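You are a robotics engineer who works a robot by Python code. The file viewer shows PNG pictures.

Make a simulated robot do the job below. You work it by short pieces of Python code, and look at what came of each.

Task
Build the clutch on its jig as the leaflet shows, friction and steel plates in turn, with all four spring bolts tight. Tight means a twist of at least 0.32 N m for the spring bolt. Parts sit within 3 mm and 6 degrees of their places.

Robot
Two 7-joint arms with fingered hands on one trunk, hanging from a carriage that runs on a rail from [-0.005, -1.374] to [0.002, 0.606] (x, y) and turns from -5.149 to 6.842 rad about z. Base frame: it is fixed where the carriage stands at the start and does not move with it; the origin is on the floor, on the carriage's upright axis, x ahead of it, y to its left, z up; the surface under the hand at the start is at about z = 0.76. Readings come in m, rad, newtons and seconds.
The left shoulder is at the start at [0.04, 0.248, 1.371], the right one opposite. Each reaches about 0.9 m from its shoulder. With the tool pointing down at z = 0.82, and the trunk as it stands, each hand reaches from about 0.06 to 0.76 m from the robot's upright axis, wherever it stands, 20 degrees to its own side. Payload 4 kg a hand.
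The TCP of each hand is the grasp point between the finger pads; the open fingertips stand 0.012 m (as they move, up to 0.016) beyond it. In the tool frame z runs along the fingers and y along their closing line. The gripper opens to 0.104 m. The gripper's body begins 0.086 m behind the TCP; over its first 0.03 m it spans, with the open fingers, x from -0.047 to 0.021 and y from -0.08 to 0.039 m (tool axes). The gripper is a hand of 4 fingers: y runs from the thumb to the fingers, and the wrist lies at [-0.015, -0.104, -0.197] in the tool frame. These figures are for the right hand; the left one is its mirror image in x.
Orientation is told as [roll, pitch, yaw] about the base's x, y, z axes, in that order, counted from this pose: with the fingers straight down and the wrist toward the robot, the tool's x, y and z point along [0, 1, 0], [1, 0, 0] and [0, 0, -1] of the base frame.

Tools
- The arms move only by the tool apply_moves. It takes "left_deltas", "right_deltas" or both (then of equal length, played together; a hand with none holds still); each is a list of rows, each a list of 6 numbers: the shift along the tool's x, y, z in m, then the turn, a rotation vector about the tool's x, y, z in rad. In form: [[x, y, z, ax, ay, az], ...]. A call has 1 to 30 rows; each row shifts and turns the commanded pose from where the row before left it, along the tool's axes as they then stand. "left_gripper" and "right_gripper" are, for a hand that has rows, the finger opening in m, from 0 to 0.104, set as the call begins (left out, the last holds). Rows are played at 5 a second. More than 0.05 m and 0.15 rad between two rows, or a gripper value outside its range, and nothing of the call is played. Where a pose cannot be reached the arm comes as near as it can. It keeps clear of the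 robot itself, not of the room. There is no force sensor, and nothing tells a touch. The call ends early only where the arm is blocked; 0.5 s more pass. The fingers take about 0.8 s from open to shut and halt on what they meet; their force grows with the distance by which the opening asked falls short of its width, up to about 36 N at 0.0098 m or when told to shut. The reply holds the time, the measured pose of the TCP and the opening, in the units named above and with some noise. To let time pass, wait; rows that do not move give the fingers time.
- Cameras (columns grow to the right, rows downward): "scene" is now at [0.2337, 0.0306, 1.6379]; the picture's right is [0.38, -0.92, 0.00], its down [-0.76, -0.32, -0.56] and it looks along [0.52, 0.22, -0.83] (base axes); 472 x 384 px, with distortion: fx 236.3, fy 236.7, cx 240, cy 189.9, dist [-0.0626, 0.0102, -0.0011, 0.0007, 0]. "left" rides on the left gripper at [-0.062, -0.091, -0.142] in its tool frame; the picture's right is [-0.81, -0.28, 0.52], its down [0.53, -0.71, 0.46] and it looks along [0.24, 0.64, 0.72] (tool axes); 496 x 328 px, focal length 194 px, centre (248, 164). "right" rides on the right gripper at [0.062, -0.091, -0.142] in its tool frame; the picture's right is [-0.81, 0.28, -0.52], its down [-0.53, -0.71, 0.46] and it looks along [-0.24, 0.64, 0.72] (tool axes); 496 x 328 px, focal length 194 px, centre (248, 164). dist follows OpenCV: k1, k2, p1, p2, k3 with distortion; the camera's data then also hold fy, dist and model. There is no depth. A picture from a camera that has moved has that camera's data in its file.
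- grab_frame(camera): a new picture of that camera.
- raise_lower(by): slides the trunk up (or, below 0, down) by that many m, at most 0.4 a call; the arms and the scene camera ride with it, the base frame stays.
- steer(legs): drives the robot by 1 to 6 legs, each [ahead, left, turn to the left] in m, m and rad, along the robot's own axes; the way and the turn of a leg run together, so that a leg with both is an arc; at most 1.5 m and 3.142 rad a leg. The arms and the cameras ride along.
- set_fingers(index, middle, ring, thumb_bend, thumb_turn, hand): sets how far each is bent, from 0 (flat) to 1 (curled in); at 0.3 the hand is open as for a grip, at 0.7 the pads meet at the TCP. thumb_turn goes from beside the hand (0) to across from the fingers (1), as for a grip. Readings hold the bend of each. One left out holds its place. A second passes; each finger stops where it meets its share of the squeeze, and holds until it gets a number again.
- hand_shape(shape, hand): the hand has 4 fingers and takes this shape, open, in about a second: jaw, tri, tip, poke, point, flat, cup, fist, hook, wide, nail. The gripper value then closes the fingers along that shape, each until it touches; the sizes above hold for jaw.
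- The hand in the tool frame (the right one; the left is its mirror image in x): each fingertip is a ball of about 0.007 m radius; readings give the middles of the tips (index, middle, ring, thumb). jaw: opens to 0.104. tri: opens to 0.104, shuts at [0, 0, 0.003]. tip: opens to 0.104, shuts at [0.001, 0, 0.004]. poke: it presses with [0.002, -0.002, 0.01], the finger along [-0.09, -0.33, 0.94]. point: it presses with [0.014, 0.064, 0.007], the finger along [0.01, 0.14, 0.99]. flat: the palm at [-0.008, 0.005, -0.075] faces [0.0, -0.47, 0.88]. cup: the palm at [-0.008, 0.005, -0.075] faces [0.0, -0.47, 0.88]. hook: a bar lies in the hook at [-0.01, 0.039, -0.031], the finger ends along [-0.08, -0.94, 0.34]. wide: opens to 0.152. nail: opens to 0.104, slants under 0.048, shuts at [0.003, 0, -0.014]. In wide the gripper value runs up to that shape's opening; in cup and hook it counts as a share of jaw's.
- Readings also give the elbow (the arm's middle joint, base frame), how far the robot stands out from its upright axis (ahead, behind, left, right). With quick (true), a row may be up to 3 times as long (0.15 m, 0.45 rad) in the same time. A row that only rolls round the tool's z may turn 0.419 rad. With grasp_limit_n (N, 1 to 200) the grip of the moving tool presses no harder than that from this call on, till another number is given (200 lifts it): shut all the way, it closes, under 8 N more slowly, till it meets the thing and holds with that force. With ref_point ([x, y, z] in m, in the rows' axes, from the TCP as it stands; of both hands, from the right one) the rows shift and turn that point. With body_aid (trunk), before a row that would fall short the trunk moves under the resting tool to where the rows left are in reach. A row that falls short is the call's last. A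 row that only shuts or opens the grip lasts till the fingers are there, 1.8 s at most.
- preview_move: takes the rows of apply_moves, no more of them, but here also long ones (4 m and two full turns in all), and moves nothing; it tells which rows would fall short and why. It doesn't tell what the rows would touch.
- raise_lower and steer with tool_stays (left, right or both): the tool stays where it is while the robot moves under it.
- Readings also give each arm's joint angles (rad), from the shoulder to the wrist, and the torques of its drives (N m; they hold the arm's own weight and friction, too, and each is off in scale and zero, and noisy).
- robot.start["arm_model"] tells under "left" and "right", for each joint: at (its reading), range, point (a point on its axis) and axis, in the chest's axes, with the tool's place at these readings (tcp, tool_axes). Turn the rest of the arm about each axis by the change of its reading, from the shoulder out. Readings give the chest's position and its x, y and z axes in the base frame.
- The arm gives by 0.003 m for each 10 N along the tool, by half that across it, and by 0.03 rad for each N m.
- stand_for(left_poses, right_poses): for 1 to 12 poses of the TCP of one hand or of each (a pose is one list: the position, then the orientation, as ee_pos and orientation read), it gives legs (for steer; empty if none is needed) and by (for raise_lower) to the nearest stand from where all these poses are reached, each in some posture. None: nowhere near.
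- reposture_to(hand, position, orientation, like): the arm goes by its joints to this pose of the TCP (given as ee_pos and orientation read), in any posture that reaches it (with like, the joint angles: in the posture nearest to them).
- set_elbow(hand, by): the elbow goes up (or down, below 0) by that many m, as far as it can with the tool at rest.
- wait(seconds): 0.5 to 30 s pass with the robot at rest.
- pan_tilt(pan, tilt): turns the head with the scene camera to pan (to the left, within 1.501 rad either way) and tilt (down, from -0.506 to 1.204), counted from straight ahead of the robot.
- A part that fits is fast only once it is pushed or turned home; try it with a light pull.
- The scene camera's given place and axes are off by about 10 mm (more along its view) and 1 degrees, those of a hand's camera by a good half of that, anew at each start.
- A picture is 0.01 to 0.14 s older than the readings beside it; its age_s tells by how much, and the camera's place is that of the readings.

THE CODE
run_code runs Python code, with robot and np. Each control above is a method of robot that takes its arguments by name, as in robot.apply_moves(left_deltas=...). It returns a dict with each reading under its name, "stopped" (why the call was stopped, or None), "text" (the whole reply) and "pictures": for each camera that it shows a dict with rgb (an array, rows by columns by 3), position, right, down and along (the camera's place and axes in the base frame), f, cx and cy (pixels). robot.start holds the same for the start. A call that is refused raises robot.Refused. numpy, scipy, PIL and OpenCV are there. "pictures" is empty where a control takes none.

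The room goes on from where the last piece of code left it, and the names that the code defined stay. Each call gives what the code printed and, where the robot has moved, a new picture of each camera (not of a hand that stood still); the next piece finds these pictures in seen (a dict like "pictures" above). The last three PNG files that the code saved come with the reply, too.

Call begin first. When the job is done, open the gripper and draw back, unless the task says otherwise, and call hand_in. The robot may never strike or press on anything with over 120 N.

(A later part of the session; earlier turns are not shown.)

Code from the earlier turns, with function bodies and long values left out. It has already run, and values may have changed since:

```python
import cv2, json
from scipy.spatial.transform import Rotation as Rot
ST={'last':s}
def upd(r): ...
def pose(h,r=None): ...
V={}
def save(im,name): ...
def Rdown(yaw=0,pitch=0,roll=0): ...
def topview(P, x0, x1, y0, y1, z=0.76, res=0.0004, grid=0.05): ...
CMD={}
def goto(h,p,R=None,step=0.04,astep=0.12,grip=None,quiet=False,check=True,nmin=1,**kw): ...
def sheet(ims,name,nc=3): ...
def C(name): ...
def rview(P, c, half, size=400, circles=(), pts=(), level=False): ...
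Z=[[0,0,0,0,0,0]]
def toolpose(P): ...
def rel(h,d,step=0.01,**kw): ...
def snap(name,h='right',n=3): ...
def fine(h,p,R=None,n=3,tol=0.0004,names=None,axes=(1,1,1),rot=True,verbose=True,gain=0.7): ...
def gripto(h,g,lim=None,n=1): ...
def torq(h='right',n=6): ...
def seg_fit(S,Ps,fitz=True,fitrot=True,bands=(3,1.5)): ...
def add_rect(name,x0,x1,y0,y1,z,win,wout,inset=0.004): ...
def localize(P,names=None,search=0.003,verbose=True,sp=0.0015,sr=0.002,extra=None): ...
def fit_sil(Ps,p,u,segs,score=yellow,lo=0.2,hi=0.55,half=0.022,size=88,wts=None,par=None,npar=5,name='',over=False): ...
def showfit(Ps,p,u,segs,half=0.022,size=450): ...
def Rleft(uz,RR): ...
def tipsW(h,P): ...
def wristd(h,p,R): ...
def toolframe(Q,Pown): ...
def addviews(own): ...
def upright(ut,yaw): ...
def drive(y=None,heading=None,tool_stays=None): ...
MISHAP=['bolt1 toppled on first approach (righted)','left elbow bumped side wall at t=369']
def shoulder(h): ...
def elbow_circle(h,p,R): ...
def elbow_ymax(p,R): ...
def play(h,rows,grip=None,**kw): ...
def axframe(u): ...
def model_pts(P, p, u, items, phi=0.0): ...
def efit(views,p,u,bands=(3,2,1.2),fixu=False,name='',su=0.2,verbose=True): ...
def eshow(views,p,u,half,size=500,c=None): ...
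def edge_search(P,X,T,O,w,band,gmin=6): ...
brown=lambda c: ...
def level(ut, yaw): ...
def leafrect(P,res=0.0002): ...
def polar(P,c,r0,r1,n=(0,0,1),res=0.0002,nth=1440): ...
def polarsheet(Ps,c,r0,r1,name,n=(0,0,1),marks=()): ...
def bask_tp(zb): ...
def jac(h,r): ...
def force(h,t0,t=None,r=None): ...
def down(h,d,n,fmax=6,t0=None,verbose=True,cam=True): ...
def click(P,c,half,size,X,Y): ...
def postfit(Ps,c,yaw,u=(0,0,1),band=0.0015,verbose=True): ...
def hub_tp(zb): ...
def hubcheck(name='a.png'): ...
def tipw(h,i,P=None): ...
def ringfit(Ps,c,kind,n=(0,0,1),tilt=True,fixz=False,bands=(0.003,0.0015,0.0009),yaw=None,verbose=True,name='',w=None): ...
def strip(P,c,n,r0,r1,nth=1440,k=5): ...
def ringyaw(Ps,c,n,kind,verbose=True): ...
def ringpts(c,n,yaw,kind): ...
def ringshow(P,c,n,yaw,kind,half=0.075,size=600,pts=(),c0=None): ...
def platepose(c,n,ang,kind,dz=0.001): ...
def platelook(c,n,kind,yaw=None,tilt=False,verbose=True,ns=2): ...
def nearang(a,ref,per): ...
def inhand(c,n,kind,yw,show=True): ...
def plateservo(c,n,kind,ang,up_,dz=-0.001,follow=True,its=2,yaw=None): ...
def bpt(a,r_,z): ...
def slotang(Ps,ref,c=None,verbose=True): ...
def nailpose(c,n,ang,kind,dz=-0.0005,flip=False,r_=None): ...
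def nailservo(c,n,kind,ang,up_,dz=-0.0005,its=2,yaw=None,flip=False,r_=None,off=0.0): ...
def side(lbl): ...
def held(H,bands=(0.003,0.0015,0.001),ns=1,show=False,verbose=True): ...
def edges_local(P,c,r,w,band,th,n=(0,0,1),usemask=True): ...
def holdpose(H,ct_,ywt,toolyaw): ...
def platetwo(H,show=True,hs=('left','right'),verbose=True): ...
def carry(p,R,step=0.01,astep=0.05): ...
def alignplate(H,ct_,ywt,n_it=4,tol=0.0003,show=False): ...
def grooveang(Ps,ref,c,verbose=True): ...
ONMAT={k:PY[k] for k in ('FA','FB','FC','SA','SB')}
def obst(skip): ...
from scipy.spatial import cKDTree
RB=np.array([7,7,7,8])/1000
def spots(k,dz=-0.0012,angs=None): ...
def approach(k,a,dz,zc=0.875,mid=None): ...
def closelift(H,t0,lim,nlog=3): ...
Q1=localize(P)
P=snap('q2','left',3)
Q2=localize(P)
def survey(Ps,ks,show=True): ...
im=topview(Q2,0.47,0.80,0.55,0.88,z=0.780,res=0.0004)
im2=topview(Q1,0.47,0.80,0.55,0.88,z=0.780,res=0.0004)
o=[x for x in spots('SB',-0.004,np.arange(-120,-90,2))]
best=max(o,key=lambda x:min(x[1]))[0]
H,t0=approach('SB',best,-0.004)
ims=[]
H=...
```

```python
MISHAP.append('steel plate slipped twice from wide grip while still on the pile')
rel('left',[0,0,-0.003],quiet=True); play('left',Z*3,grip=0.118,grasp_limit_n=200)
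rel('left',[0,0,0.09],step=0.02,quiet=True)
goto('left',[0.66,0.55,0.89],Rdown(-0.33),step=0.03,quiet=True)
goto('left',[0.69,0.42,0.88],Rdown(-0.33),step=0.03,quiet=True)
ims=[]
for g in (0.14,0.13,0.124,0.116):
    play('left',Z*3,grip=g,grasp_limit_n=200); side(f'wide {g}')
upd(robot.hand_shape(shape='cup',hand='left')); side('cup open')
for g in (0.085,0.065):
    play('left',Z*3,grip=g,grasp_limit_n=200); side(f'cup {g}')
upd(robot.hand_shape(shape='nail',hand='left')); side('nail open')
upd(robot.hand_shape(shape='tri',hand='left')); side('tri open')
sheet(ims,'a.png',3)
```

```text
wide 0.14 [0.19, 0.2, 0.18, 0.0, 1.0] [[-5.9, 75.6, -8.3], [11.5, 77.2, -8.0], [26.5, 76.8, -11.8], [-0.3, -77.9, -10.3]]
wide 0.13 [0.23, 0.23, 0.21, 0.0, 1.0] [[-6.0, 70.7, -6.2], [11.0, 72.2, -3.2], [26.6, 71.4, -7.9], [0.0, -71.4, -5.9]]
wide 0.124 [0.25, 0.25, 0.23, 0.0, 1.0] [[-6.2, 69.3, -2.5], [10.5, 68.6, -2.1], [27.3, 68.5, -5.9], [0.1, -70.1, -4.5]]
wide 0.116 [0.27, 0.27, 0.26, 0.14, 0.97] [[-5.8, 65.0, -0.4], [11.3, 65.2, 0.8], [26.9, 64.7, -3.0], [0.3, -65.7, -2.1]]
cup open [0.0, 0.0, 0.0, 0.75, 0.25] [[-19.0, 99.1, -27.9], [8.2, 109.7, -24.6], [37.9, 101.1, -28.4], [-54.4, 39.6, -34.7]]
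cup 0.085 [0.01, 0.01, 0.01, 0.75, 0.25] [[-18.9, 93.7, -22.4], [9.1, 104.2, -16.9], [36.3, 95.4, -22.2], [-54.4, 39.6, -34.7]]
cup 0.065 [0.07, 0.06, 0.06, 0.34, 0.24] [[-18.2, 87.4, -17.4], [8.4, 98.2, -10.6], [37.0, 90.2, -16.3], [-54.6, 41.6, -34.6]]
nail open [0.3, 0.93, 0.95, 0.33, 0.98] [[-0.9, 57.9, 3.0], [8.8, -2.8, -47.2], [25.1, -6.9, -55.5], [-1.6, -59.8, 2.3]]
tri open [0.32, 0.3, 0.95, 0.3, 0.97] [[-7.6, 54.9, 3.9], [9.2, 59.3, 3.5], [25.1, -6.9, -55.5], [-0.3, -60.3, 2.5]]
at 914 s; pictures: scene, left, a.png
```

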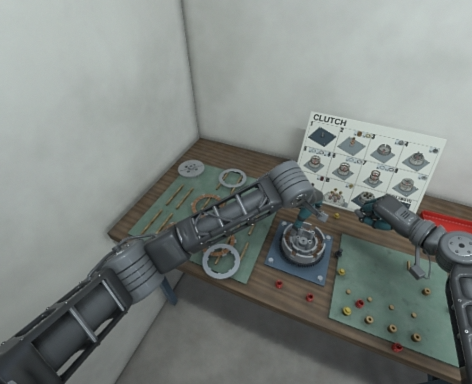

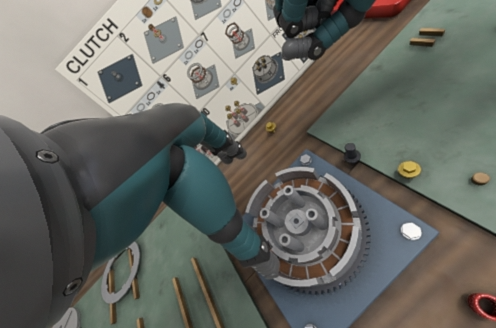

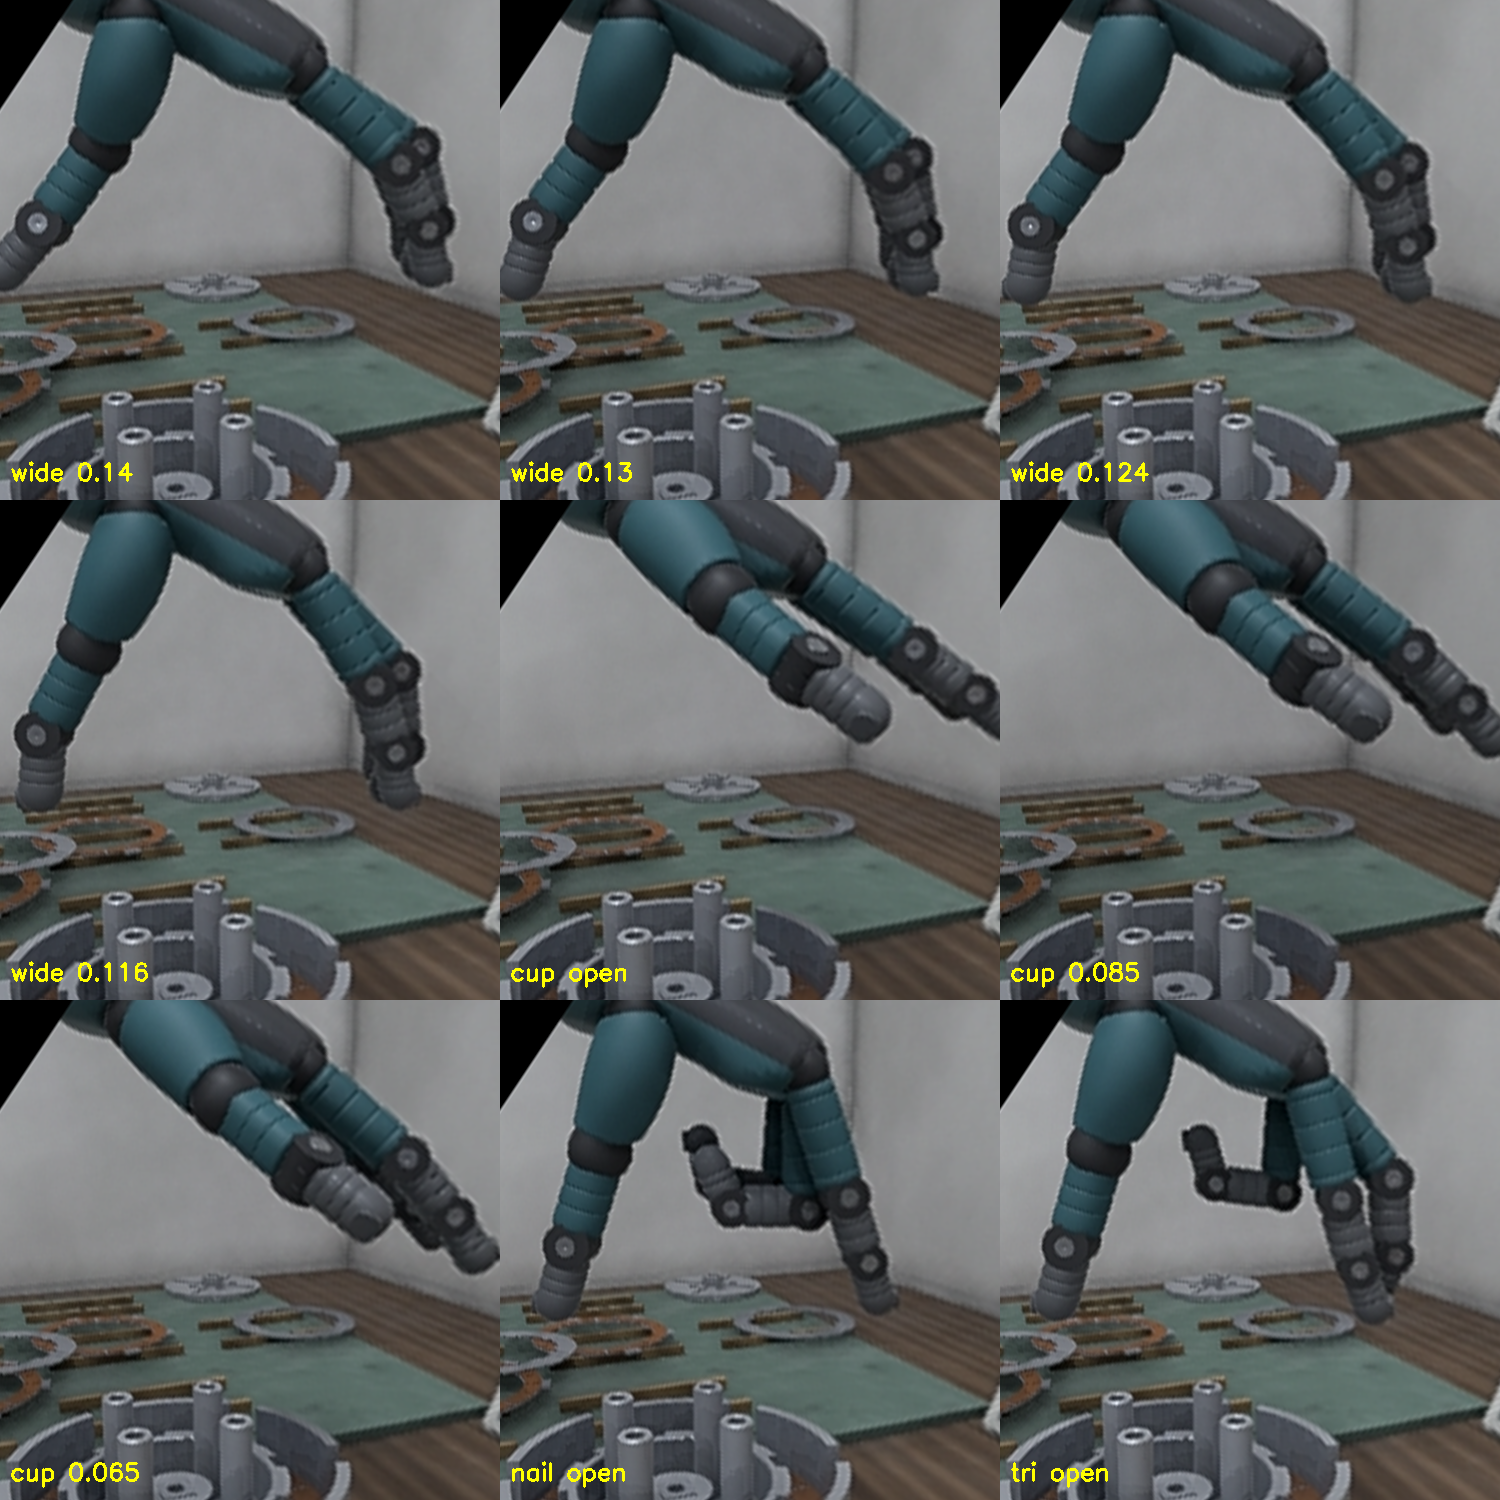

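```python
upd(robot.hand_shape(shape='wide',hand='left'))
goto('left',[0.66,0.55,0.89],Rdown(-0.3),step=0.03,quiet=True,grip=0.118)
goto('left',[0.64,0.78,0.86],Rdown(-0.3),quiet=True); P=snap('q1','left',3); Q1=localize(P)
goto('left',[0.60,0.80,0.86],Rdown(0.2),quiet=True); P=snap('q2','left',3); Q2=localize(P)
survey([Q1,Q2],['FA','FB','FC','SB'])
o=[x for x in spots('SB',-0.004,np.arange(-120,-90,2))]
best=max(o,key=lambda x:min(x[1])); print(best)
ims=[]; H,t0=approach('SB',best[0],-0.004); H=held(H,show=True)
r=gripto('left',0.098,lim=1.5,n=8); H=held(H,show=True); print('F',force('left',t0).round(1))
for i in range(4):
    rel('left',[0,0,0.0015],quiet=True); H=held(H,show=i==3); print('F',force('left',t0).round(1),ST['last']['left_fingertips'][3])
sheet(ims,'a.png',3)
```

```text
lowered left elbow [0.2436, 0.8431, 0.9205]
loc left [] 11 dv [-1.   0.7  1.3 -0.6 -0.8 -3.1] sd [0.49 0.23 0.35 1.41 1.31 1.17] med res 0.35
loc left [] 6 dv [ 0.  -0.4  0.7 -0.5  1.2  1.1] sd [1.5  0.16 0.23 1.15 1.37 0.59] med res 0.34
 yaw deg [43.62 43.6 ] -> 43.61
FA F c [0.7038 0.7431 0.7794] n [-0.024 -0.003  1.   ] pts 279 inl 0.69 rms 0.2
   moved [ 1.2  0.1 -0.4]
 yaw deg [47.43 47.68] -> 47.56
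FB F c [0.5555 0.7772 0.7781] n [-0.009  0.057  0.998] pts 220 inl 0.79 rms 0.21
   moved [ 0.8  0.2 -1.1]
 yaw deg [48.92 49.36] -> 49.14
FC F c [0.5915 0.6498 0.7808] n [-0.003 -0.011  1.   ] pts 202 inl 0.76 rms 0.19
   moved [ 0.8 -0.2 -0.8]
 yaw deg [31.85 31.92] -> 31.88
SB S c [0.6246 0.7178 0.7823] n [-0.018  0.012  1.   ] pts 359 inl 0.8 rms 0.19
   moved [ 5.4  5.3 -0.2]
(-108.0, [16.7, 17.8, 3.6, 3.5], np.float64(0.643))
lowered left elbow [0.2164, 0.7981, 0.8654]
elbow [0.3258, 0.8201, 1.008] [1.068, 0.675, -0.634, 0.934, 1.569, -1.911, -1.709]
 S c [0.6262 0.7184 0.7808] n [-0.018  0.012  1.   ] pts 109 inl 0.72 rms 0.21
  err [ 1.1  3.8 -2.9] [ 5. -2.  7.] yaw 32.49
 S c [0.6273 0.7183 0.7856] n [-0.018  0.012  1.   ] pts 103 inl 0.91 rms 0.19
  err [0.6 0.6 3.1] [ 0.  5. -1.] yaw 32.01
 S c [0.6264 0.7186 0.7851] n [-0.018  0.012  1.   ] pts 110 inl 0.82 rms 0.19
  err [-0.7  0.6 -0.7] [-1.  6. -1.] yaw 32.02
 S c [0.6268 0.7201 0.7839] n [-0.018  0.012  1.   ] pts 97 inl 0.95 rms 0.16
  err [0.1 0.9 0.2] [ 0.  8. -0.] yaw 31.13
 S c [0.627  0.7202 0.7846] n [-0.018  0.012  1.   ] pts 100 inl 0.86 rms 0.16
  err [-0.6  0.3 -0. ] [ 3. -1. -3.] yaw 31.5
 S c [0.6276 0.7217 0.7854] n [-0.018  0.012  1.   ] pts 99 inl 0.85 rms 0.17
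  err [-0.1  0.   0.7] [ 3. -4. -4.] yaw 31.73
t=942.6 z 0.7821 c [ 5.6  2.2 -0.2] n [0.031 0.007] ang 9.6 r,h [[64.0, 0.7], [64.3, -0.3], [68.4, 4.4], [69.2, 1.0]] gap 0.116
t=944.8 grip left 0.098 -> gap 0.1 tips [[-0.0063, 0.0574, 0.0031], [0.0106, 0.0576, 0.0031], [0.0271, 0.0549, 0.0003], [0.0003, -0.0594, 0.0014]]
t=944.8 z 0.7838 c [ 5.8 -2.9 -2.5] n [ 0.034 -0.038] ang 6.4 r,h [[61.2, -8.3], [60.5, -7.7], [61.5, -4.3], [56.9, -2.0]] gap 0.1
F [ 0.1 -0.4  0.4]
t=945.2 z 0.7812 c [ 6.7 -2.6  1.2] n [0.028 0.012] ang 10.0 r,h [[61.4, -1.5], [60.3, -1.1], [61.0, 2.2], [57.7, -2.3]] gap 0.1021
F [ 0.5 -0.3 -1.1] [0.0001, -0.0599, 0.0026]
t=945.8 z 0.7825 c [ 6.6 -2.7  1.9] n [0.019 0.014] ang 10.0 r,h [[61.5, -0.7], [60.5, -0.3], [61.1, 2.8], [56.7, -0.6]] gap 0.1019
F [ 0.3  0.  -1.1] [0.0001, -0.059, 0.0016]
t=946.5 z 0.7825 c [ 6.9 -3.2  3. ] n [ 0.001 -0.025] ang 9.3 r,h [[62.0, -1.6], [59.9, -1.8], [61.6, 1.3], [56.1, 2.8]] gap 0.102
F [ 0.3 -0.5 -1.1] [0.0001, -0.059, 0.0016]
t=947.4 z 0.7834 c [ 7.2 -3.8  4.1] n [-0.017 -0.055] ang 8.5 r,h [[62.6, -2.2], [60.4, -2.6], [62.1, 0.2], [52.8, 5.3]] gap 0.0956
F [ 0.2 -0.6 -0. ] [-0.0004, -0.0563, 0.0018]
at 947 s; pictures: scene, left, a.png
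```

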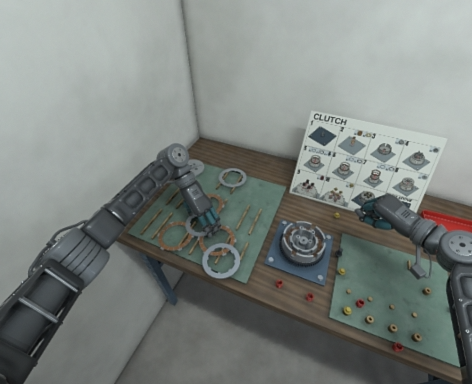

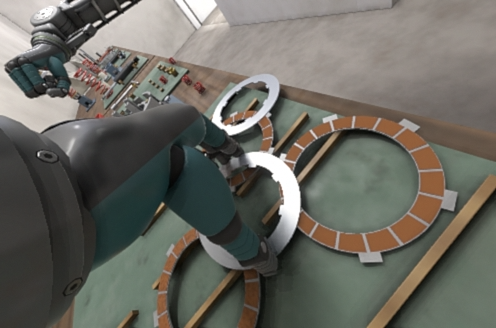

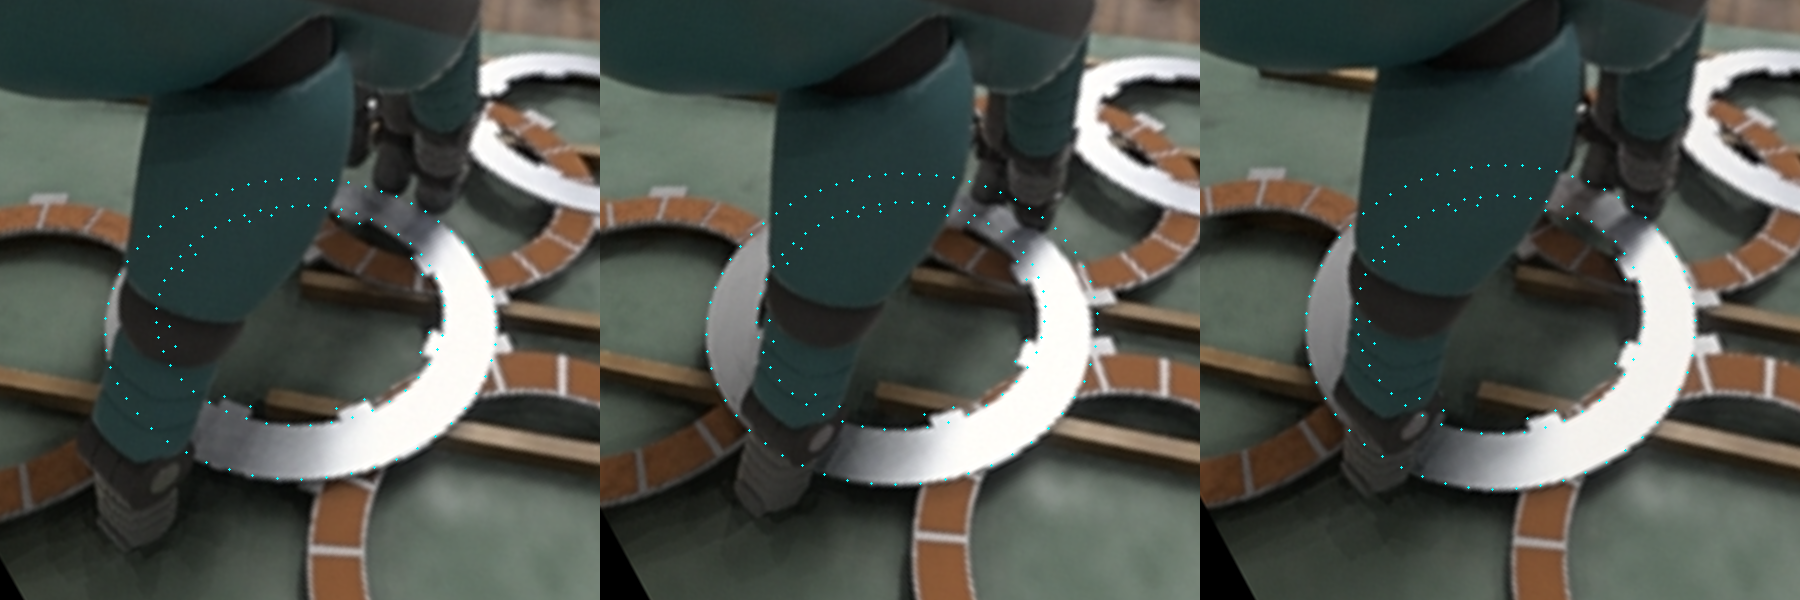

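```python
play('left',Z*3,grip=0.12,grasp_limit_n=200)
rel('left',[0,0,0.012],step=0.006,quiet=True)
P=snap('t','left',3); Q=localize(P); q,Rq=toolpose(P)
c,n=ringfit([Q],[0.626,0.72,0.782],'S',tilt=False,fixz=True,bands=(0.005,0.003,0.0015,0.001)); yw=ringyaw([Q],c,n,'S'); ONMAT['SB']=(c,n,yw)
o=[x for x in spots('SB',-0.005,np.arange(-120,-90,2))]; best=max(o,key=lambda x:min(x[1])); print(best)
p,R=platepose(c,n,np.radians(best[0]),'S',-0.004)
P=fine('left',p+[0,0,0.014],R,n=3,tol=0.0005)
ok,t0=down('left',[0,0,-0.004],3,fmax=3,cam=False,verbose=False)
for i in range(12):
    r=rel('left',[0,0,-0.001],quiet=True); F=force('left',t0); P=snap('t','left',1); Q=localize(P,verbose=False)
    print(i,F.round(1),[round(tipw('left',k,P)[2]*1000,1) for k in range(4)],P['nlm'])
    if F[2]>1.8: break
ims=[ringshow(Q,c,n,yw,'S',0.095,800,pts=[tipw('left',k,P) for k in range(4)])]; sheet(ims,'a.png',1)
```

```text
loc left [] 8 dv [-0.6 -1.2  0.8  3.1  1.  -2.3] sd [0.53 0.09 0.32 0.69 1.76 1.15] med res 0.39
 S c [0.6284 0.7225 0.782 ] n [0. 0. 1.] pts 136 inl 0.64 rms 0.2
 yaw deg [30.68] -> 30.68
(-112.0, [9.4, 13.5, 2.2, 1.4], np.float64(0.656))
Traceback (most recent call last):
  File "code154", line 8, in <module>
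    P=fine('left',p+[0,0,0.014],R,n=3,tol=0.0005)
  File "code33", line 10, in fine
    assert np.abs(e).max()<0.008 and np.abs(a).max()<0.05, out
           ^^^^^^^^^^^^^^^^^^^^^^^^^^^^^^^^^^^^^^^^^^^^^^
AssertionError: ['[ 3.7  3.5 -8.3] [ 13.  14. -70.] lm2']
at 950 s; pictures: scene, left
```

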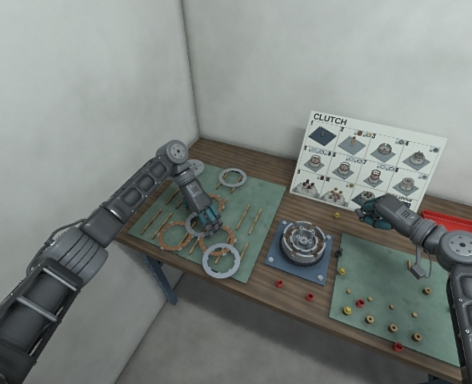

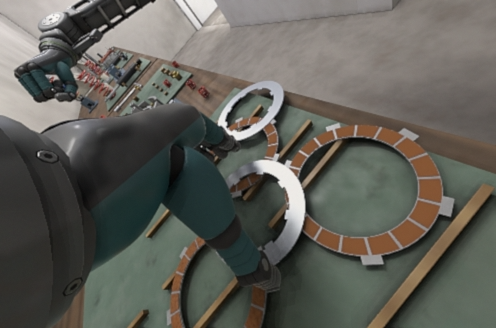

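```python
q,Rq=toolpose(V['tleft']); pk,Rk=pose('left')
goto('left',p+[0,0,0.014]+(CMD['left'][0]-q)*0.5,R,step=0.005,astep=0.04,quiet=True)
P=fine('left',p+[0,0,0.014],R,n=3,tol=0.0006)
ok,t0=down('left',[0,0,-0.004],3,fmax=3,cam=False,verbose=False)
for i in range(12):
    r=rel('left',[0,0,-0.001],quiet=True); F=force('left',t0); P=snap('t','left',1); Q=localize(P,verbose=False)
    print(i,F.round(1),[round(tipw('left',k,P)[2]*1000,1) for k in range(4)],P['nlm'])
    if F[2]>1.8: break
ims=[ringshow(Q,c,n,yw,'S',0.095,800,pts=[tipw('left',k,P) for k in range(4)])]; sheet(ims,'a.png',1)
```

```text
fine left [-1.9  1.1 -0.7] [0. 2. 5.] lm1 -> [-0.1 -0.3  0.8] [-2.  3.  5.] lm1 -> [0.8 0.5 0.6] [-2.  2.  3.] lm1 -> [-0.  -0.5 -0.1] [-1.  1.  5.] lm1
0 [ 0.  -0.1  0.1] [np.float64(782.1), np.float64(783.1), np.float64(787.0), np.float64(783.7)] 2
1 [0.1 0.1 0.5] [np.float64(781.0), np.float64(781.9), np.float64(785.8), np.float64(782.5)] 2
2 [0.2 0.1 0.7] [np.float64(780.0), np.float64(781.0), np.float64(785.0), np.float64(781.7)] 2
3 [0.1 0.1 0.4] [np.float64(778.8), np.float64(779.7), np.float64(783.6), np.float64(780.4)] 3
4 [0.2 0.1 0.2] [np.float64(777.5), np.float64(778.5), np.float64(782.4), np.float64(779.1)] 3
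5 [0.2 0.1 0.5] [np.float64(776.7), np.float64(777.7), np.float64(781.6), np.float64(778.4)] 3
6 [ 0.1 -0.   1. ] [np.float64(775.7), np.float64(776.6), np.float64(780.5), np.float64(777.1)] 3
7 [-0.3 -0.1  1.9] [np.float64(776.0), np.float64(777.0), np.float64(780.9), np.float64(777.6)] 3
at 958 s; pictures: scene, left, a.png
```

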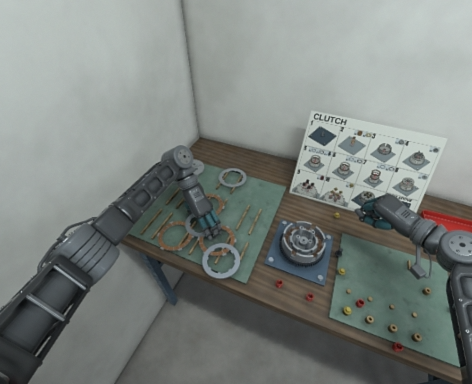

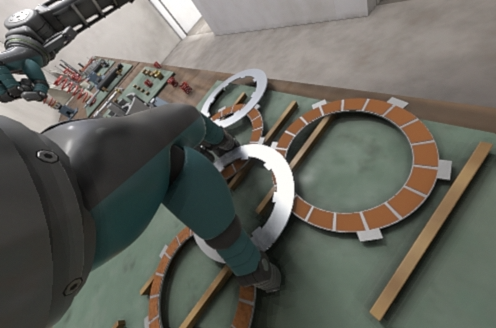

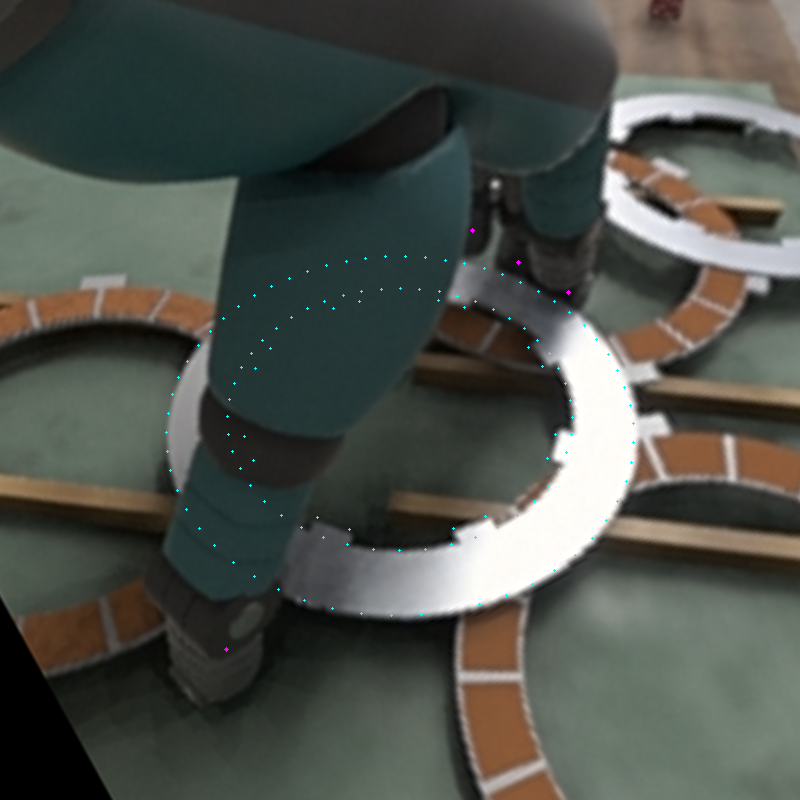

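```python
rel('left',[0,0,0.0058],step=0.003,quiet=True); ims=[]
P=snap('t','left',1); localize(P,verbose=False); print([round(tipw('left',k,P)[2]*1000,1) for k in range(4)]); q,Rq=toolpose(P)
H=dict(c=Rq.T@(c-q),n=Rq.T@n,kind='S'); print(H['c'])
r=gripto('left',0.098,lim=1.5,n=8); H=held(H,show=True); print('F',force('left',t0).round(1))
for i in range(4):
    rel('left',[0,0,0.002],quiet=True); H=held(H,show=i==3); print('F',force('left',t0).round(1),ST['last']['left_fingertips'][3])
for i in range(3):
    r=upd(robot.wait(seconds=1.5)); H=held(H,show=i==2)
sheet(ims,'a.png',3)
```

```text
[np.float64(779.8), np.float64(780.7), np.float64(784.6), np.float64(781.3)]
[ 0.00622668 -0.00008114 -0.00294167]
t=961.1 grip left 0.098 -> gap 0.1025 tips [[-0.0067, 0.0573, 0.0032], [0.0103, 0.0588, 0.0036], [0.027, 0.0528, -0.0001], [-0.0007, -0.0625, 0.0007]]
t=961.1 z 0.7818 c [ 6.9 -3.9 -2.3] n [0.    0.006] ang 13.0 r,h [[62.7, -5.1], [62.8, -5.5], [60.2, -1.8], [59.1, -3.3]] gap 0.1025
F [0.1 0.  0.7]
t=961.6 z 0.7807 c [ 7.1 -3.9 -1.5] n [ 0.017 -0.002] ang 13.2 r,h [[62.7, -5.0], [62.8, -5.2], [60.1, -1.2], [59.1, -2.2]] gap 0.1025
F [ 0.4 -0.2 -0.7] [-0.0007, -0.0625, 0.0007]
t=962.2 z 0.7830 c [ 7.2 -4.  -0.6] n [-0.006 -0.023] ang 12.8 r,h [[61.6, -5.7], [62.8, -5.7], [60.1, -1.9], [56.8, -0.5]] gap 0.1023
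F [-0.  -0.5 -1.3] [-0.0003, -0.0603, 0.0012]
t=962.7 z 0.7842 c [ 7.4 -4.3  0.6] n [-0.017 -0.045] ang 12.1 r,h [[61.9, -5.7], [63.0, -5.9], [60.4, -2.2], [56.4, 2.0]] gap 0.1022
F [ 0.2 -0.4 -1.4] [-0.0003, -0.0603, 0.0012]
t=963.5 z 0.7837 c [ 7.5 -5.3  2.9] n [-0.055 -0.072] ang 11.9 r,h [[61.3, -4.2], [63.9, -5.4], [61.3, -2.2], [53.5, 5.6]] gap 0.102
F [-0.  -0.5 -0.3] [0.0008, -0.0586, 0.0015]
t=965.0 z 0.7842 c [ 7.6 -5.7  2.8] n [-0.06  -0.095] ang 11.8 r,h [[61.5, -6.1], [62.3, -7.7], [60.0, -4.4], [52.7, 6.4]] gap 0.0979
t=966.5 z 0.7843 c [ 7.6 -5.8  2.7] n [-0.059 -0.095] ang 11.8 r,h [[61.6, -6.1], [62.4, -7.8], [61.1, -3.6], [52.6, 6.4]] gap 0.0977
t=968.0 z 0.7842 c [ 7.6 -5.8  2.8] n [-0.059 -0.094] ang 11.9 r,h [[61.7, -6.0], [62.4, -7.6], [61.1, -3.4], [52.6, 6.3]] gap 0.0977
at 968 s; pictures: scene, left, a.png
```

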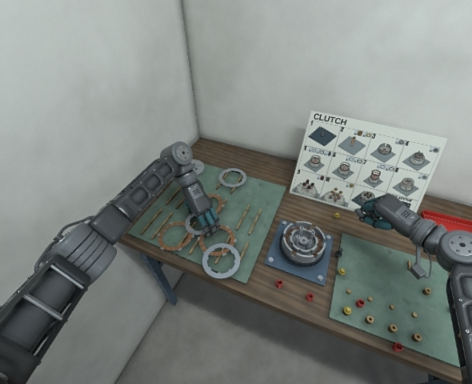

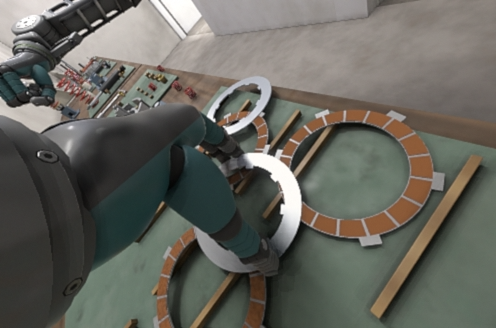

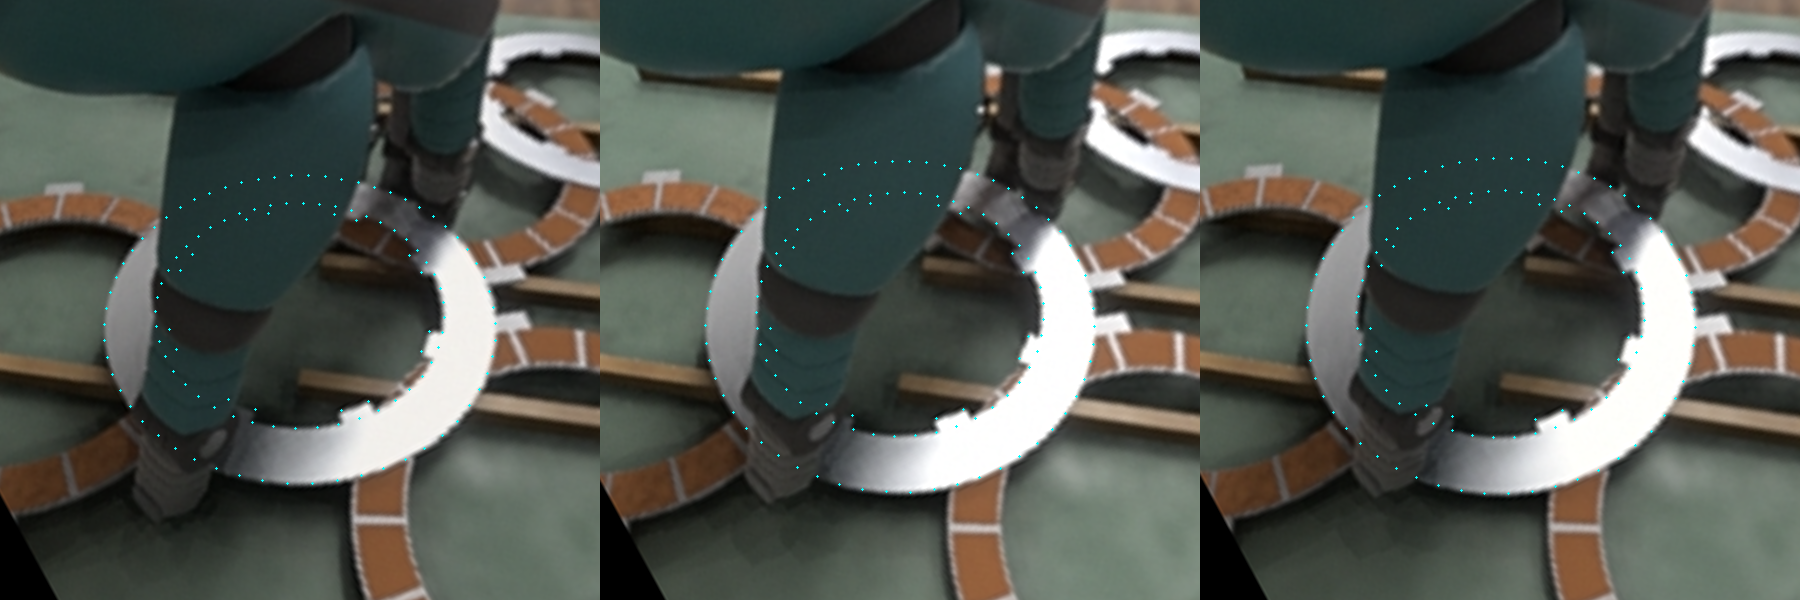

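```python
rel('left',[0,0,-0.005],step=0.0025,quiet=True); play('left',Z*3,grip=0.12,grasp_limit_n=200)
rel('left',[0,0,0.07],step=0.02,quiet=True)
goto('left',[0.645,0.79,0.86],Rdown(-0.3),quiet=True); P=snap('q1','left',3); Q1=localize(P)
def tips(r=None):
    r=r or ST['last']; T=np.array(r['left_fingertips'])*1000; print(r['time_s'],r['left_shape'],r['left_finger_gap'],T.round(1).tolist(),r['left_bend'])
tips()
r=upd(robot.set_fingers(hand='left',index=0.34,middle=0.34,ring=0.35)); tips()
for i in range(3):
    r=play('left',Z,grip=0.116,grasp_limit_n=3); tips()
r=upd(robot.wait(seconds=1)); tips()
goto('left',[0.61,0.81,0.86],Rdown(0.2),quiet=True); P=snap('q2','left',3); Q2=localize(P)
ONMAT['SB']=(np.array([0.630,0.726,0.782]),np.array([0,0,1.]),ONMAT['SB'][2])
survey([Q1,Q2],['FA','FB','FC','SB'])
save(topview(Q1,0.47,0.80,0.55,0.88,z=0.780,res=0.0004),'a.png')
for x in spots('SB',-0.004,np.arange(-130,110,4)):
    if min(x[1])>-1.5: print(x)
```

```text
lowered left elbow [0.2778, 0.8092, 0.9239]
loc left [] 10 dv [-0.8  0.9 -0.2 -0.4 -0.7 -2.2] sd [0.66 0.32 0.39 1.66 1.42 1.4 ] med res 0.41
978.1 wide 0.12 [[-6.4, 65.6, -1.6], [11.0, 66.6, 0.1], [28.0, 66.6, -3.9], [0.2, -67.5, -2.6]] [0.26, 0.26, 0.25, 0.04, 0.98]
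979.0 fingers 0.1068 [[-5.9, 54.2, 3.7], [11.3, 54.0, 4.4], [27.6, 54.4, -0.2], [0.2, -67.5, -2.6]] [0.34, 0.34, 0.35, 0.02, 0.97]
979.6 wide 0.117 [[-6.3, 64.5, -0.7], [10.6, 65.2, 0.8], [28.2, 64.8, -3.3], [-0.1, -65.9, -2.2]] [0.27, 0.27, 0.26, 0.1, 0.97]
979.9 wide 0.1159 [[-5.8, 65.5, 0.5], [10.6, 65.2, 0.8], [28.2, 64.8, -3.3], [-0.2, -65.0, -2.2]] [0.27, 0.27, 0.26, 0.12, 0.97]
980.2 wide 0.1159 [[-5.8, 65.5, 0.5], [10.6, 65.2, 0.8], [28.2, 64.8, -3.3], [-0.2, -65.0, -2.2]] [0.27, 0.27, 0.26, 0.12, 0.97]
981.2 wide 0.1159 [[-5.8, 65.5, 0.5], [10.6, 65.2, 0.8], [28.2, 64.8, -3.3], [-0.2, -65.0, -2.2]] [0.27, 0.27, 0.26, 0.12, 0.97]
loc left [] 7 dv [ 0.2  0.7  2.   0.3  3.  -5.2] sd [1.5  0.13 0.22 0.98 1.41 0.55] med res 0.33
 yaw deg [43.71 43.76] -> 43.73
FA F c [0.703  0.7433 0.7802] n [0.001 0.001 1.   ] pts 357 inl 0.64 rms 0.2
   moved [-0.8  0.2  0.8]
 yaw deg [47.62 47.79] -> 47.7
FB F c [0.5546 0.7774 0.7769] n [-0.005  0.082  0.997] pts 238 inl 0.82 rms 0.19
   moved [-0.9  0.1 -1.2]
 yaw deg [49.09 49.11] -> 49.1
FC F c [0.5905 0.6497 0.7796] n [-0.003 -0.001  1.   ] pts 237 inl 0.62 rms 0.21
   moved [-1.  -0.1 -1.2]
 yaw deg [29.59 29.67] -> 29.63
SB S c [0.632  0.7249 0.7827] n [0.023 0.013 1.   ] pts 436 inl 0.77 rms 0.19
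   moved [ 2.  -1.1  0.7]
at 983 s; pictures: scene, left, a.png
```

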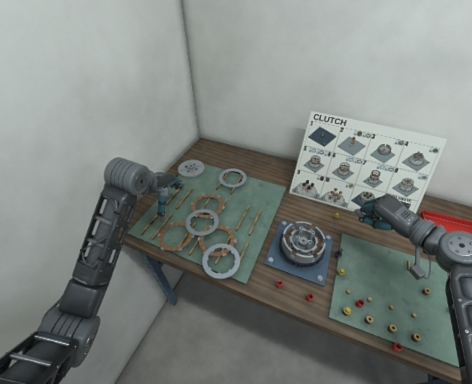

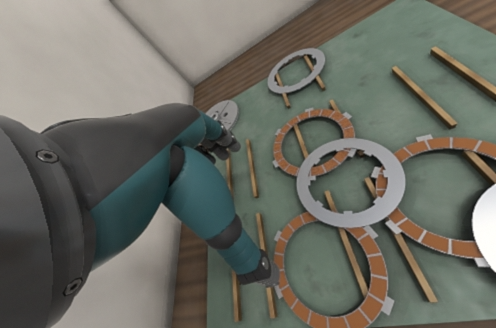

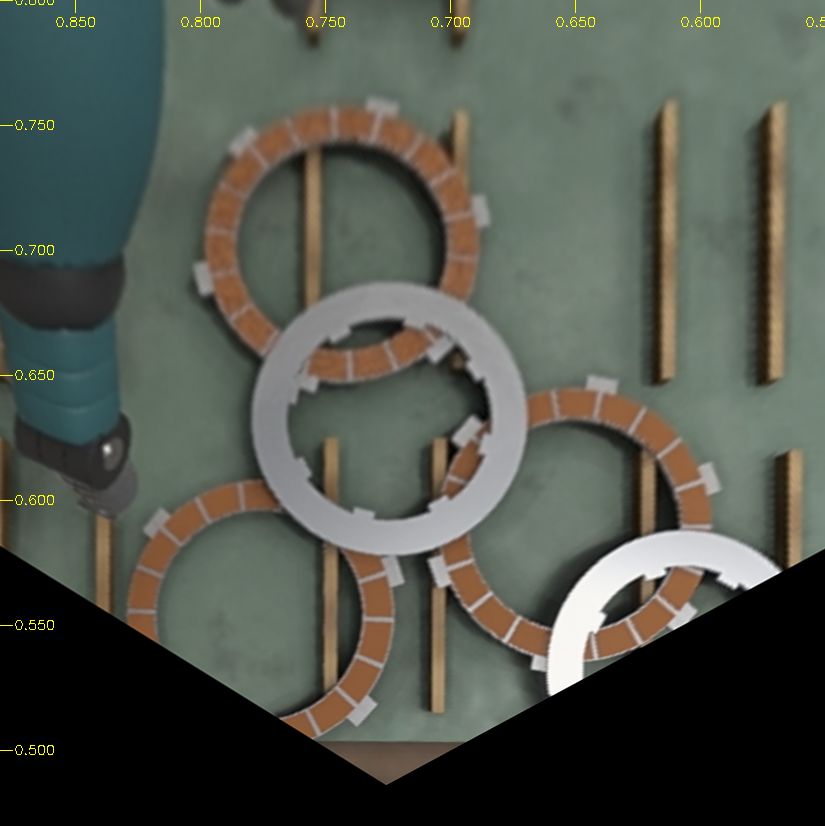

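```python
ims=[]
def thumbpic(lbl):
    P=snap('t','left',2); q,Rq=toolpose(P); im=rview(C(P),q+Rq@[0,-0.06,-0.02],0.04,400); cv2.putText(im,lbl,(10,380),0,0.7,(255,255,0),2); ims.append(im); tips()
play('left',Z*2,grip=0.13); play('left',Z*2,grip=0.119); thumbpic('wide .119')
upd(robot.set_fingers(hand='left',ring=0.05)); thumbpic('ring')
upd(robot.set_fingers(hand='left',index=0.34,middle=0.34)); thumbpic('i m')
upd(robot.set_fingers(hand='left',index=0.24,middle=0.24)); thumbpic('i m back')
play('left',Z*2,grip=0.13); play('left',Z*2,grip=0.116); thumbpic('wide .116')
upd(robot.set_fingers(hand='left',ring=0.05)); thumbpic('ring')
upd(robot.set_fingers(hand='left',index=0.34,middle=0.34)); thumbpic('i m')
upd(robot.wait(seconds=2)); thumbpic('later')
sheet(ims,'a.png',4)
```

```text
985.5 wide 0.1189 [[-6.0, 66.3, -2.0], [10.7, 66.8, -0.3], [28.1, 67.7, -4.4], [0.3, -67.2, -1.9]] [0.27, 0.26, 0.25, 0.08, 0.98]
986.7 fingers 0.1182 [[-6.0, 66.3, -2.0], [10.7, 66.8, -0.3], [30.3, 76.8, -7.2], [0.3, -67.2, -1.9]] [0.27, 0.26, 0.17, 0.04, 0.98]
988.1 fingers 0.1135 [[-7.4, 61.5, 0.7], [11.5, 56.8, 2.8], [30.7, 85.4, -15.1], [0.3, -67.2, -1.9]] [0.29, 0.32, 0.1, 0.02, 0.99]
989.4 fingers 0.1134 [[-7.1, 59.9, 2.2], [10.7, 66.9, 1.7], [30.7, 85.4, -15.1], [-0.1, -67.5, -2.6]] [0.28, 0.25, 0.1, 0.02, 1.0]
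991.8 wide 0.1142 [[-5.7, 63.7, 0.7], [11.3, 65.0, 0.5], [27.4, 66.0, -3.1], [-0.4, -66.3, -0.1]] [0.28, 0.27, 0.26, 0.15, 0.97]
993.0 fingers 0.1158 [[-5.9, 64.9, -0.6], [11.3, 65.0, 0.5], [30.3, 75.9, -5.3], [-0.4, -66.3, -0.1]] [0.28, 0.27, 0.18, 0.12, 0.97]
994.4 fingers 0.1093 [[-5.7, 58.0, 3.2], [11.0, 55.8, 3.3], [31.3, 86.3, -12.5], [-0.4, -66.3, -0.1]] [0.31, 0.33, 0.1, 0.11, 0.98]
996.4 fingers 0.1074 [[-6.2, 56.2, 4.2], [11.4, 54.6, 4.0], [31.4, 89.5, -16.3], [-0.4, -66.3, -0.1]] [0.32, 0.34, 0.08, 0.12, 0.97]
at 996 s; pictures: scene, left, a.png
```

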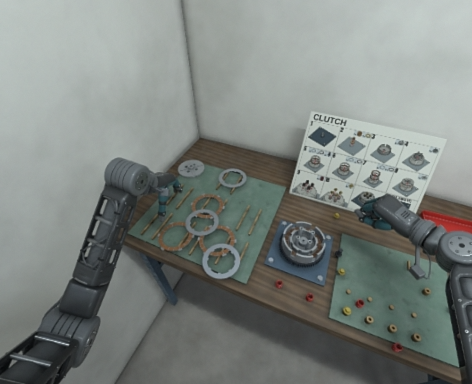

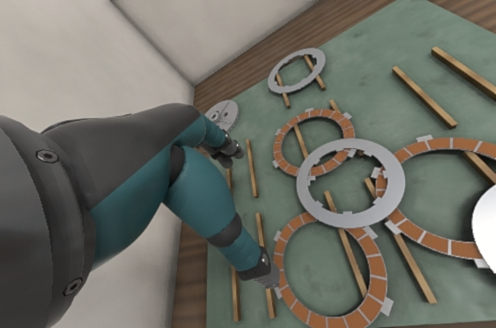

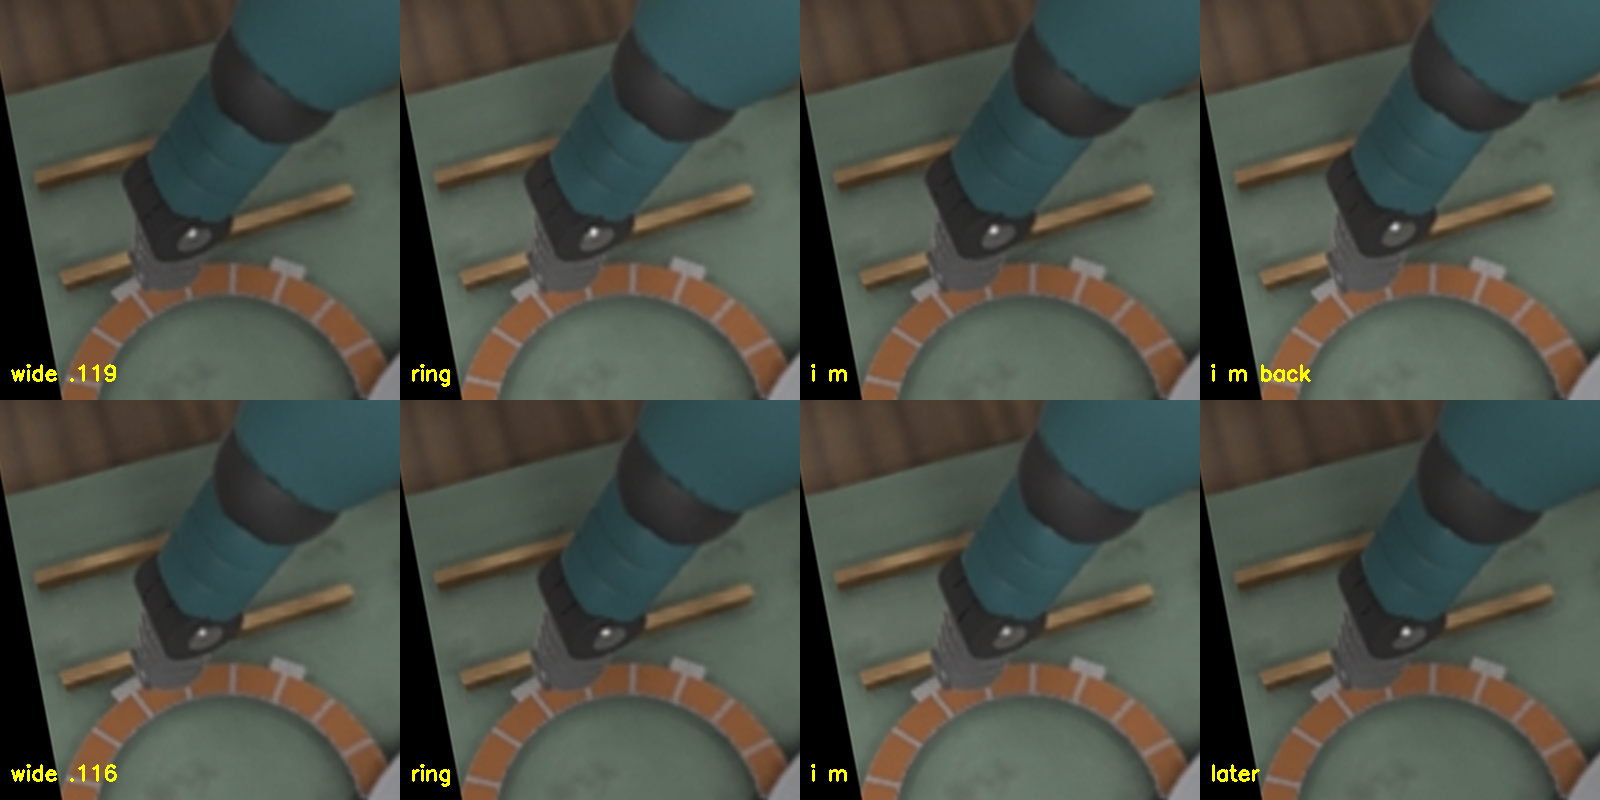

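```python
GA=np.array([0.0014,-0.003,0.0012])
def pose2(c,ang,zb):
    R=Rdown(ang-0.02)@Rot.from_rotvec([0.048,0,0]).as_matrix(); return np.array([c[0],c[1],zb])-R@GA,R
TO2=np.array([[-6,65,-0.5],[11,65.5,0.3],[27.5,66,-3.3],[0,-66,-1.8]])/1000; TC2=np.array([[-6.2,54.5,4],[11.3,54,4.3],[27.5,66,-3.3],[0,-66,-1.8]])/1000
def spots2(k,zb,angs):
    c,n,yw=ONMAT[k]; kd=cKDTree(obst([k])); out=[]
    for a in angs:
        p,R=pose2(c,np.radians(a),zb); cl=np.full(4,1.)
        for s in np.linspace(0,1,5):
            for up_ in (0,0.002,0.005): cl=np.minimum(cl,kd.query(p+(TO2*(1-s)+TC2*s)@R.T+[0,0,up_])[0]-RB)
        out.append((round(float(a),1),(cl*1000).round(1).tolist(),round(wristd('left',p,R),3)))
    return out
o=spots2('SB',0.7775,np.arange(-130,110,2))
for x in o:
    if min(x[1])>-0.5: print(x)
```

```text
(78.0, [1.2, 13.9, 9.7, 3.9], np.float64(0.55))
(80.0, [3.0, 15.2, 7.2, 2.2], np.float64(0.553))
(82.0, [4.8, 13.9, 4.7, 0.5], np.float64(0.556))
at 996 s; pictures: none, as the robot has not moved
```

```python
def approach2(k,a,zb=0.7775,zc=0.875,touch=True):
    c,n,yw=ONMAT[k]; kind=k[0]; ang=np.radians(a); p,R=pose2(c,ang,zb); p0=CMD['left'][0]
    play('left',Z*2,grip=0.135,grasp_limit_n=200)
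    if p0[2]<zc-0.02: goto('left',[p0[0],p0[1],zc],None,step=0.02,quiet=True)
    goto('left',[p[0],p[1],zc-0.015],R,step=0.03,astep=0.1,quiet=True,grip=0.117); print('elbow',ST['last']['left_elbow'],ST['last']['left_joint angles']); tips()
    goto('left',p+[0,0,0.02],R,step=0.015,quiet=True)
    for up_ in (0.02,0.016,0.016,0.014):
        P=snap('t','left',2); Q=localize(P,verbose=False); q,Rq=toolpose(P)
        c,_=ringfit([Q],c,kind,n,tilt=False,fixz=True,yaw=yw,bands=(0.003,0.0015,0.001),verbose=False)
        p,R=pose2(c,ang,zb); e=p+[0,0,up_]-q; a_=Rot.from_matrix(R@Rq.T).as_rotvec(); print('  c',c.round(4),'err',(e*1000).round(1),(a_*1000).round(0),'lm',P['nlm'],'sdz',(P['sd'][2]*1000).round(2))
        assert np.abs(e).max()<0.012
        if np.abs(a_).max()<0.007: a_*=0
        goto('left',CMD['left'][0]+e*0.85,Rot.from_rotvec(a_*0.7).as_matrix()@CMD['left'][1],quiet=True,check=False,step=0.008)
    ok,t0=down('left',[0,0,-0.004],3,fmax=3,cam=False,verbose=False); assert ok
    for i in range(8):
        r=rel('left',[0,0,-0.001],quiet=True); F=force('left',t0); P=snap('t','left',1); Q=localize(P,verbose=False); zt=tipw('left',3,P)[2]
        print(i,F.round(1),[round(tipw('left',k_,P)[2]*1000,1) for k_ in range(4)],P['nlm'])
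        if F[2]>1.8 or (not touch and zt<zb+0.0005): break
    if touch: rel('left',[0,0,0.0025],quiet=True)
    P=snap('t','left',2); Q=localize(P,verbose=False); q,Rq=toolpose(P); c,_=ringfit([Q],c,kind,n,tilt=False,fixz=True,yaw=yw,bands=(0.002,0.001),verbose=False)
    print('tips-c',[((tipw('left',k_,P)-c)*1000).round(1).tolist() for k_ in range(4)])
    ims.append(ringshow(Q,c,n,yw,kind,0.095,700,pts=[tipw('left',k_,P) for k_ in range(4)]))
    return dict(c=Rq.T@(c-q),n=Rq.T@n,kind=kind),t0
ims=[]; H,t0=approach2('SB',80); print(H); sheet(ims,'a.png',1)
```

```text
elbow [0.2971, 0.6629, 0.8897] [0.693, 0.087, -0.01, 1.484, -0.574, -2.011, 1.126]
1001.3 wide 0.1157 [[-5.7, 64.9, 0.3], [11.8, 65.2, 1.0], [26.9, 65.8, -2.4], [0.1, -66.1, -1.0]] [0.27, 0.27, 0.26, 0.15, 0.97]
  c [0.6336 0.7245 0.7827] err [ 0.8  0.4 -0.9] [ 0. -3.  7.] lm 2 sdz 0.35
  c [0.6341 0.7245 0.7827] err [-0.5 -0.  -5.1] [ 2. -3.  7.] lm 2 sdz 0.35
  c [0.6345 0.7245 0.7827] err [ 1.3 -0.6 -0.1] [ 2. -2.  7.] lm 2 sdz 0.35
  c [0.634  0.7244 0.7827] err [-0.7  0.2 -2.8] [ 2. -3. -2.] lm 2 sdz 0.35
0 [-0.8 -0.1  2.2] [np.float64(776.4), np.float64(775.7), np.float64(779.1), np.float64(784.2)] 2
tips-c [[20.3, 65.3, -5.2], [3.8, 69.3, -5.3], [-11.5, 72.5, -2.4], [-10.5, -62.0, 2.7]]
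{'c': array([ 0.00169185, -0.0031996 , -0.00146135]), 'n': array([-0.016788  , -0.03223762, -0.99933923]), 'kind': 'S'}
at 1008 s; pictures: scene, left, a.png
```

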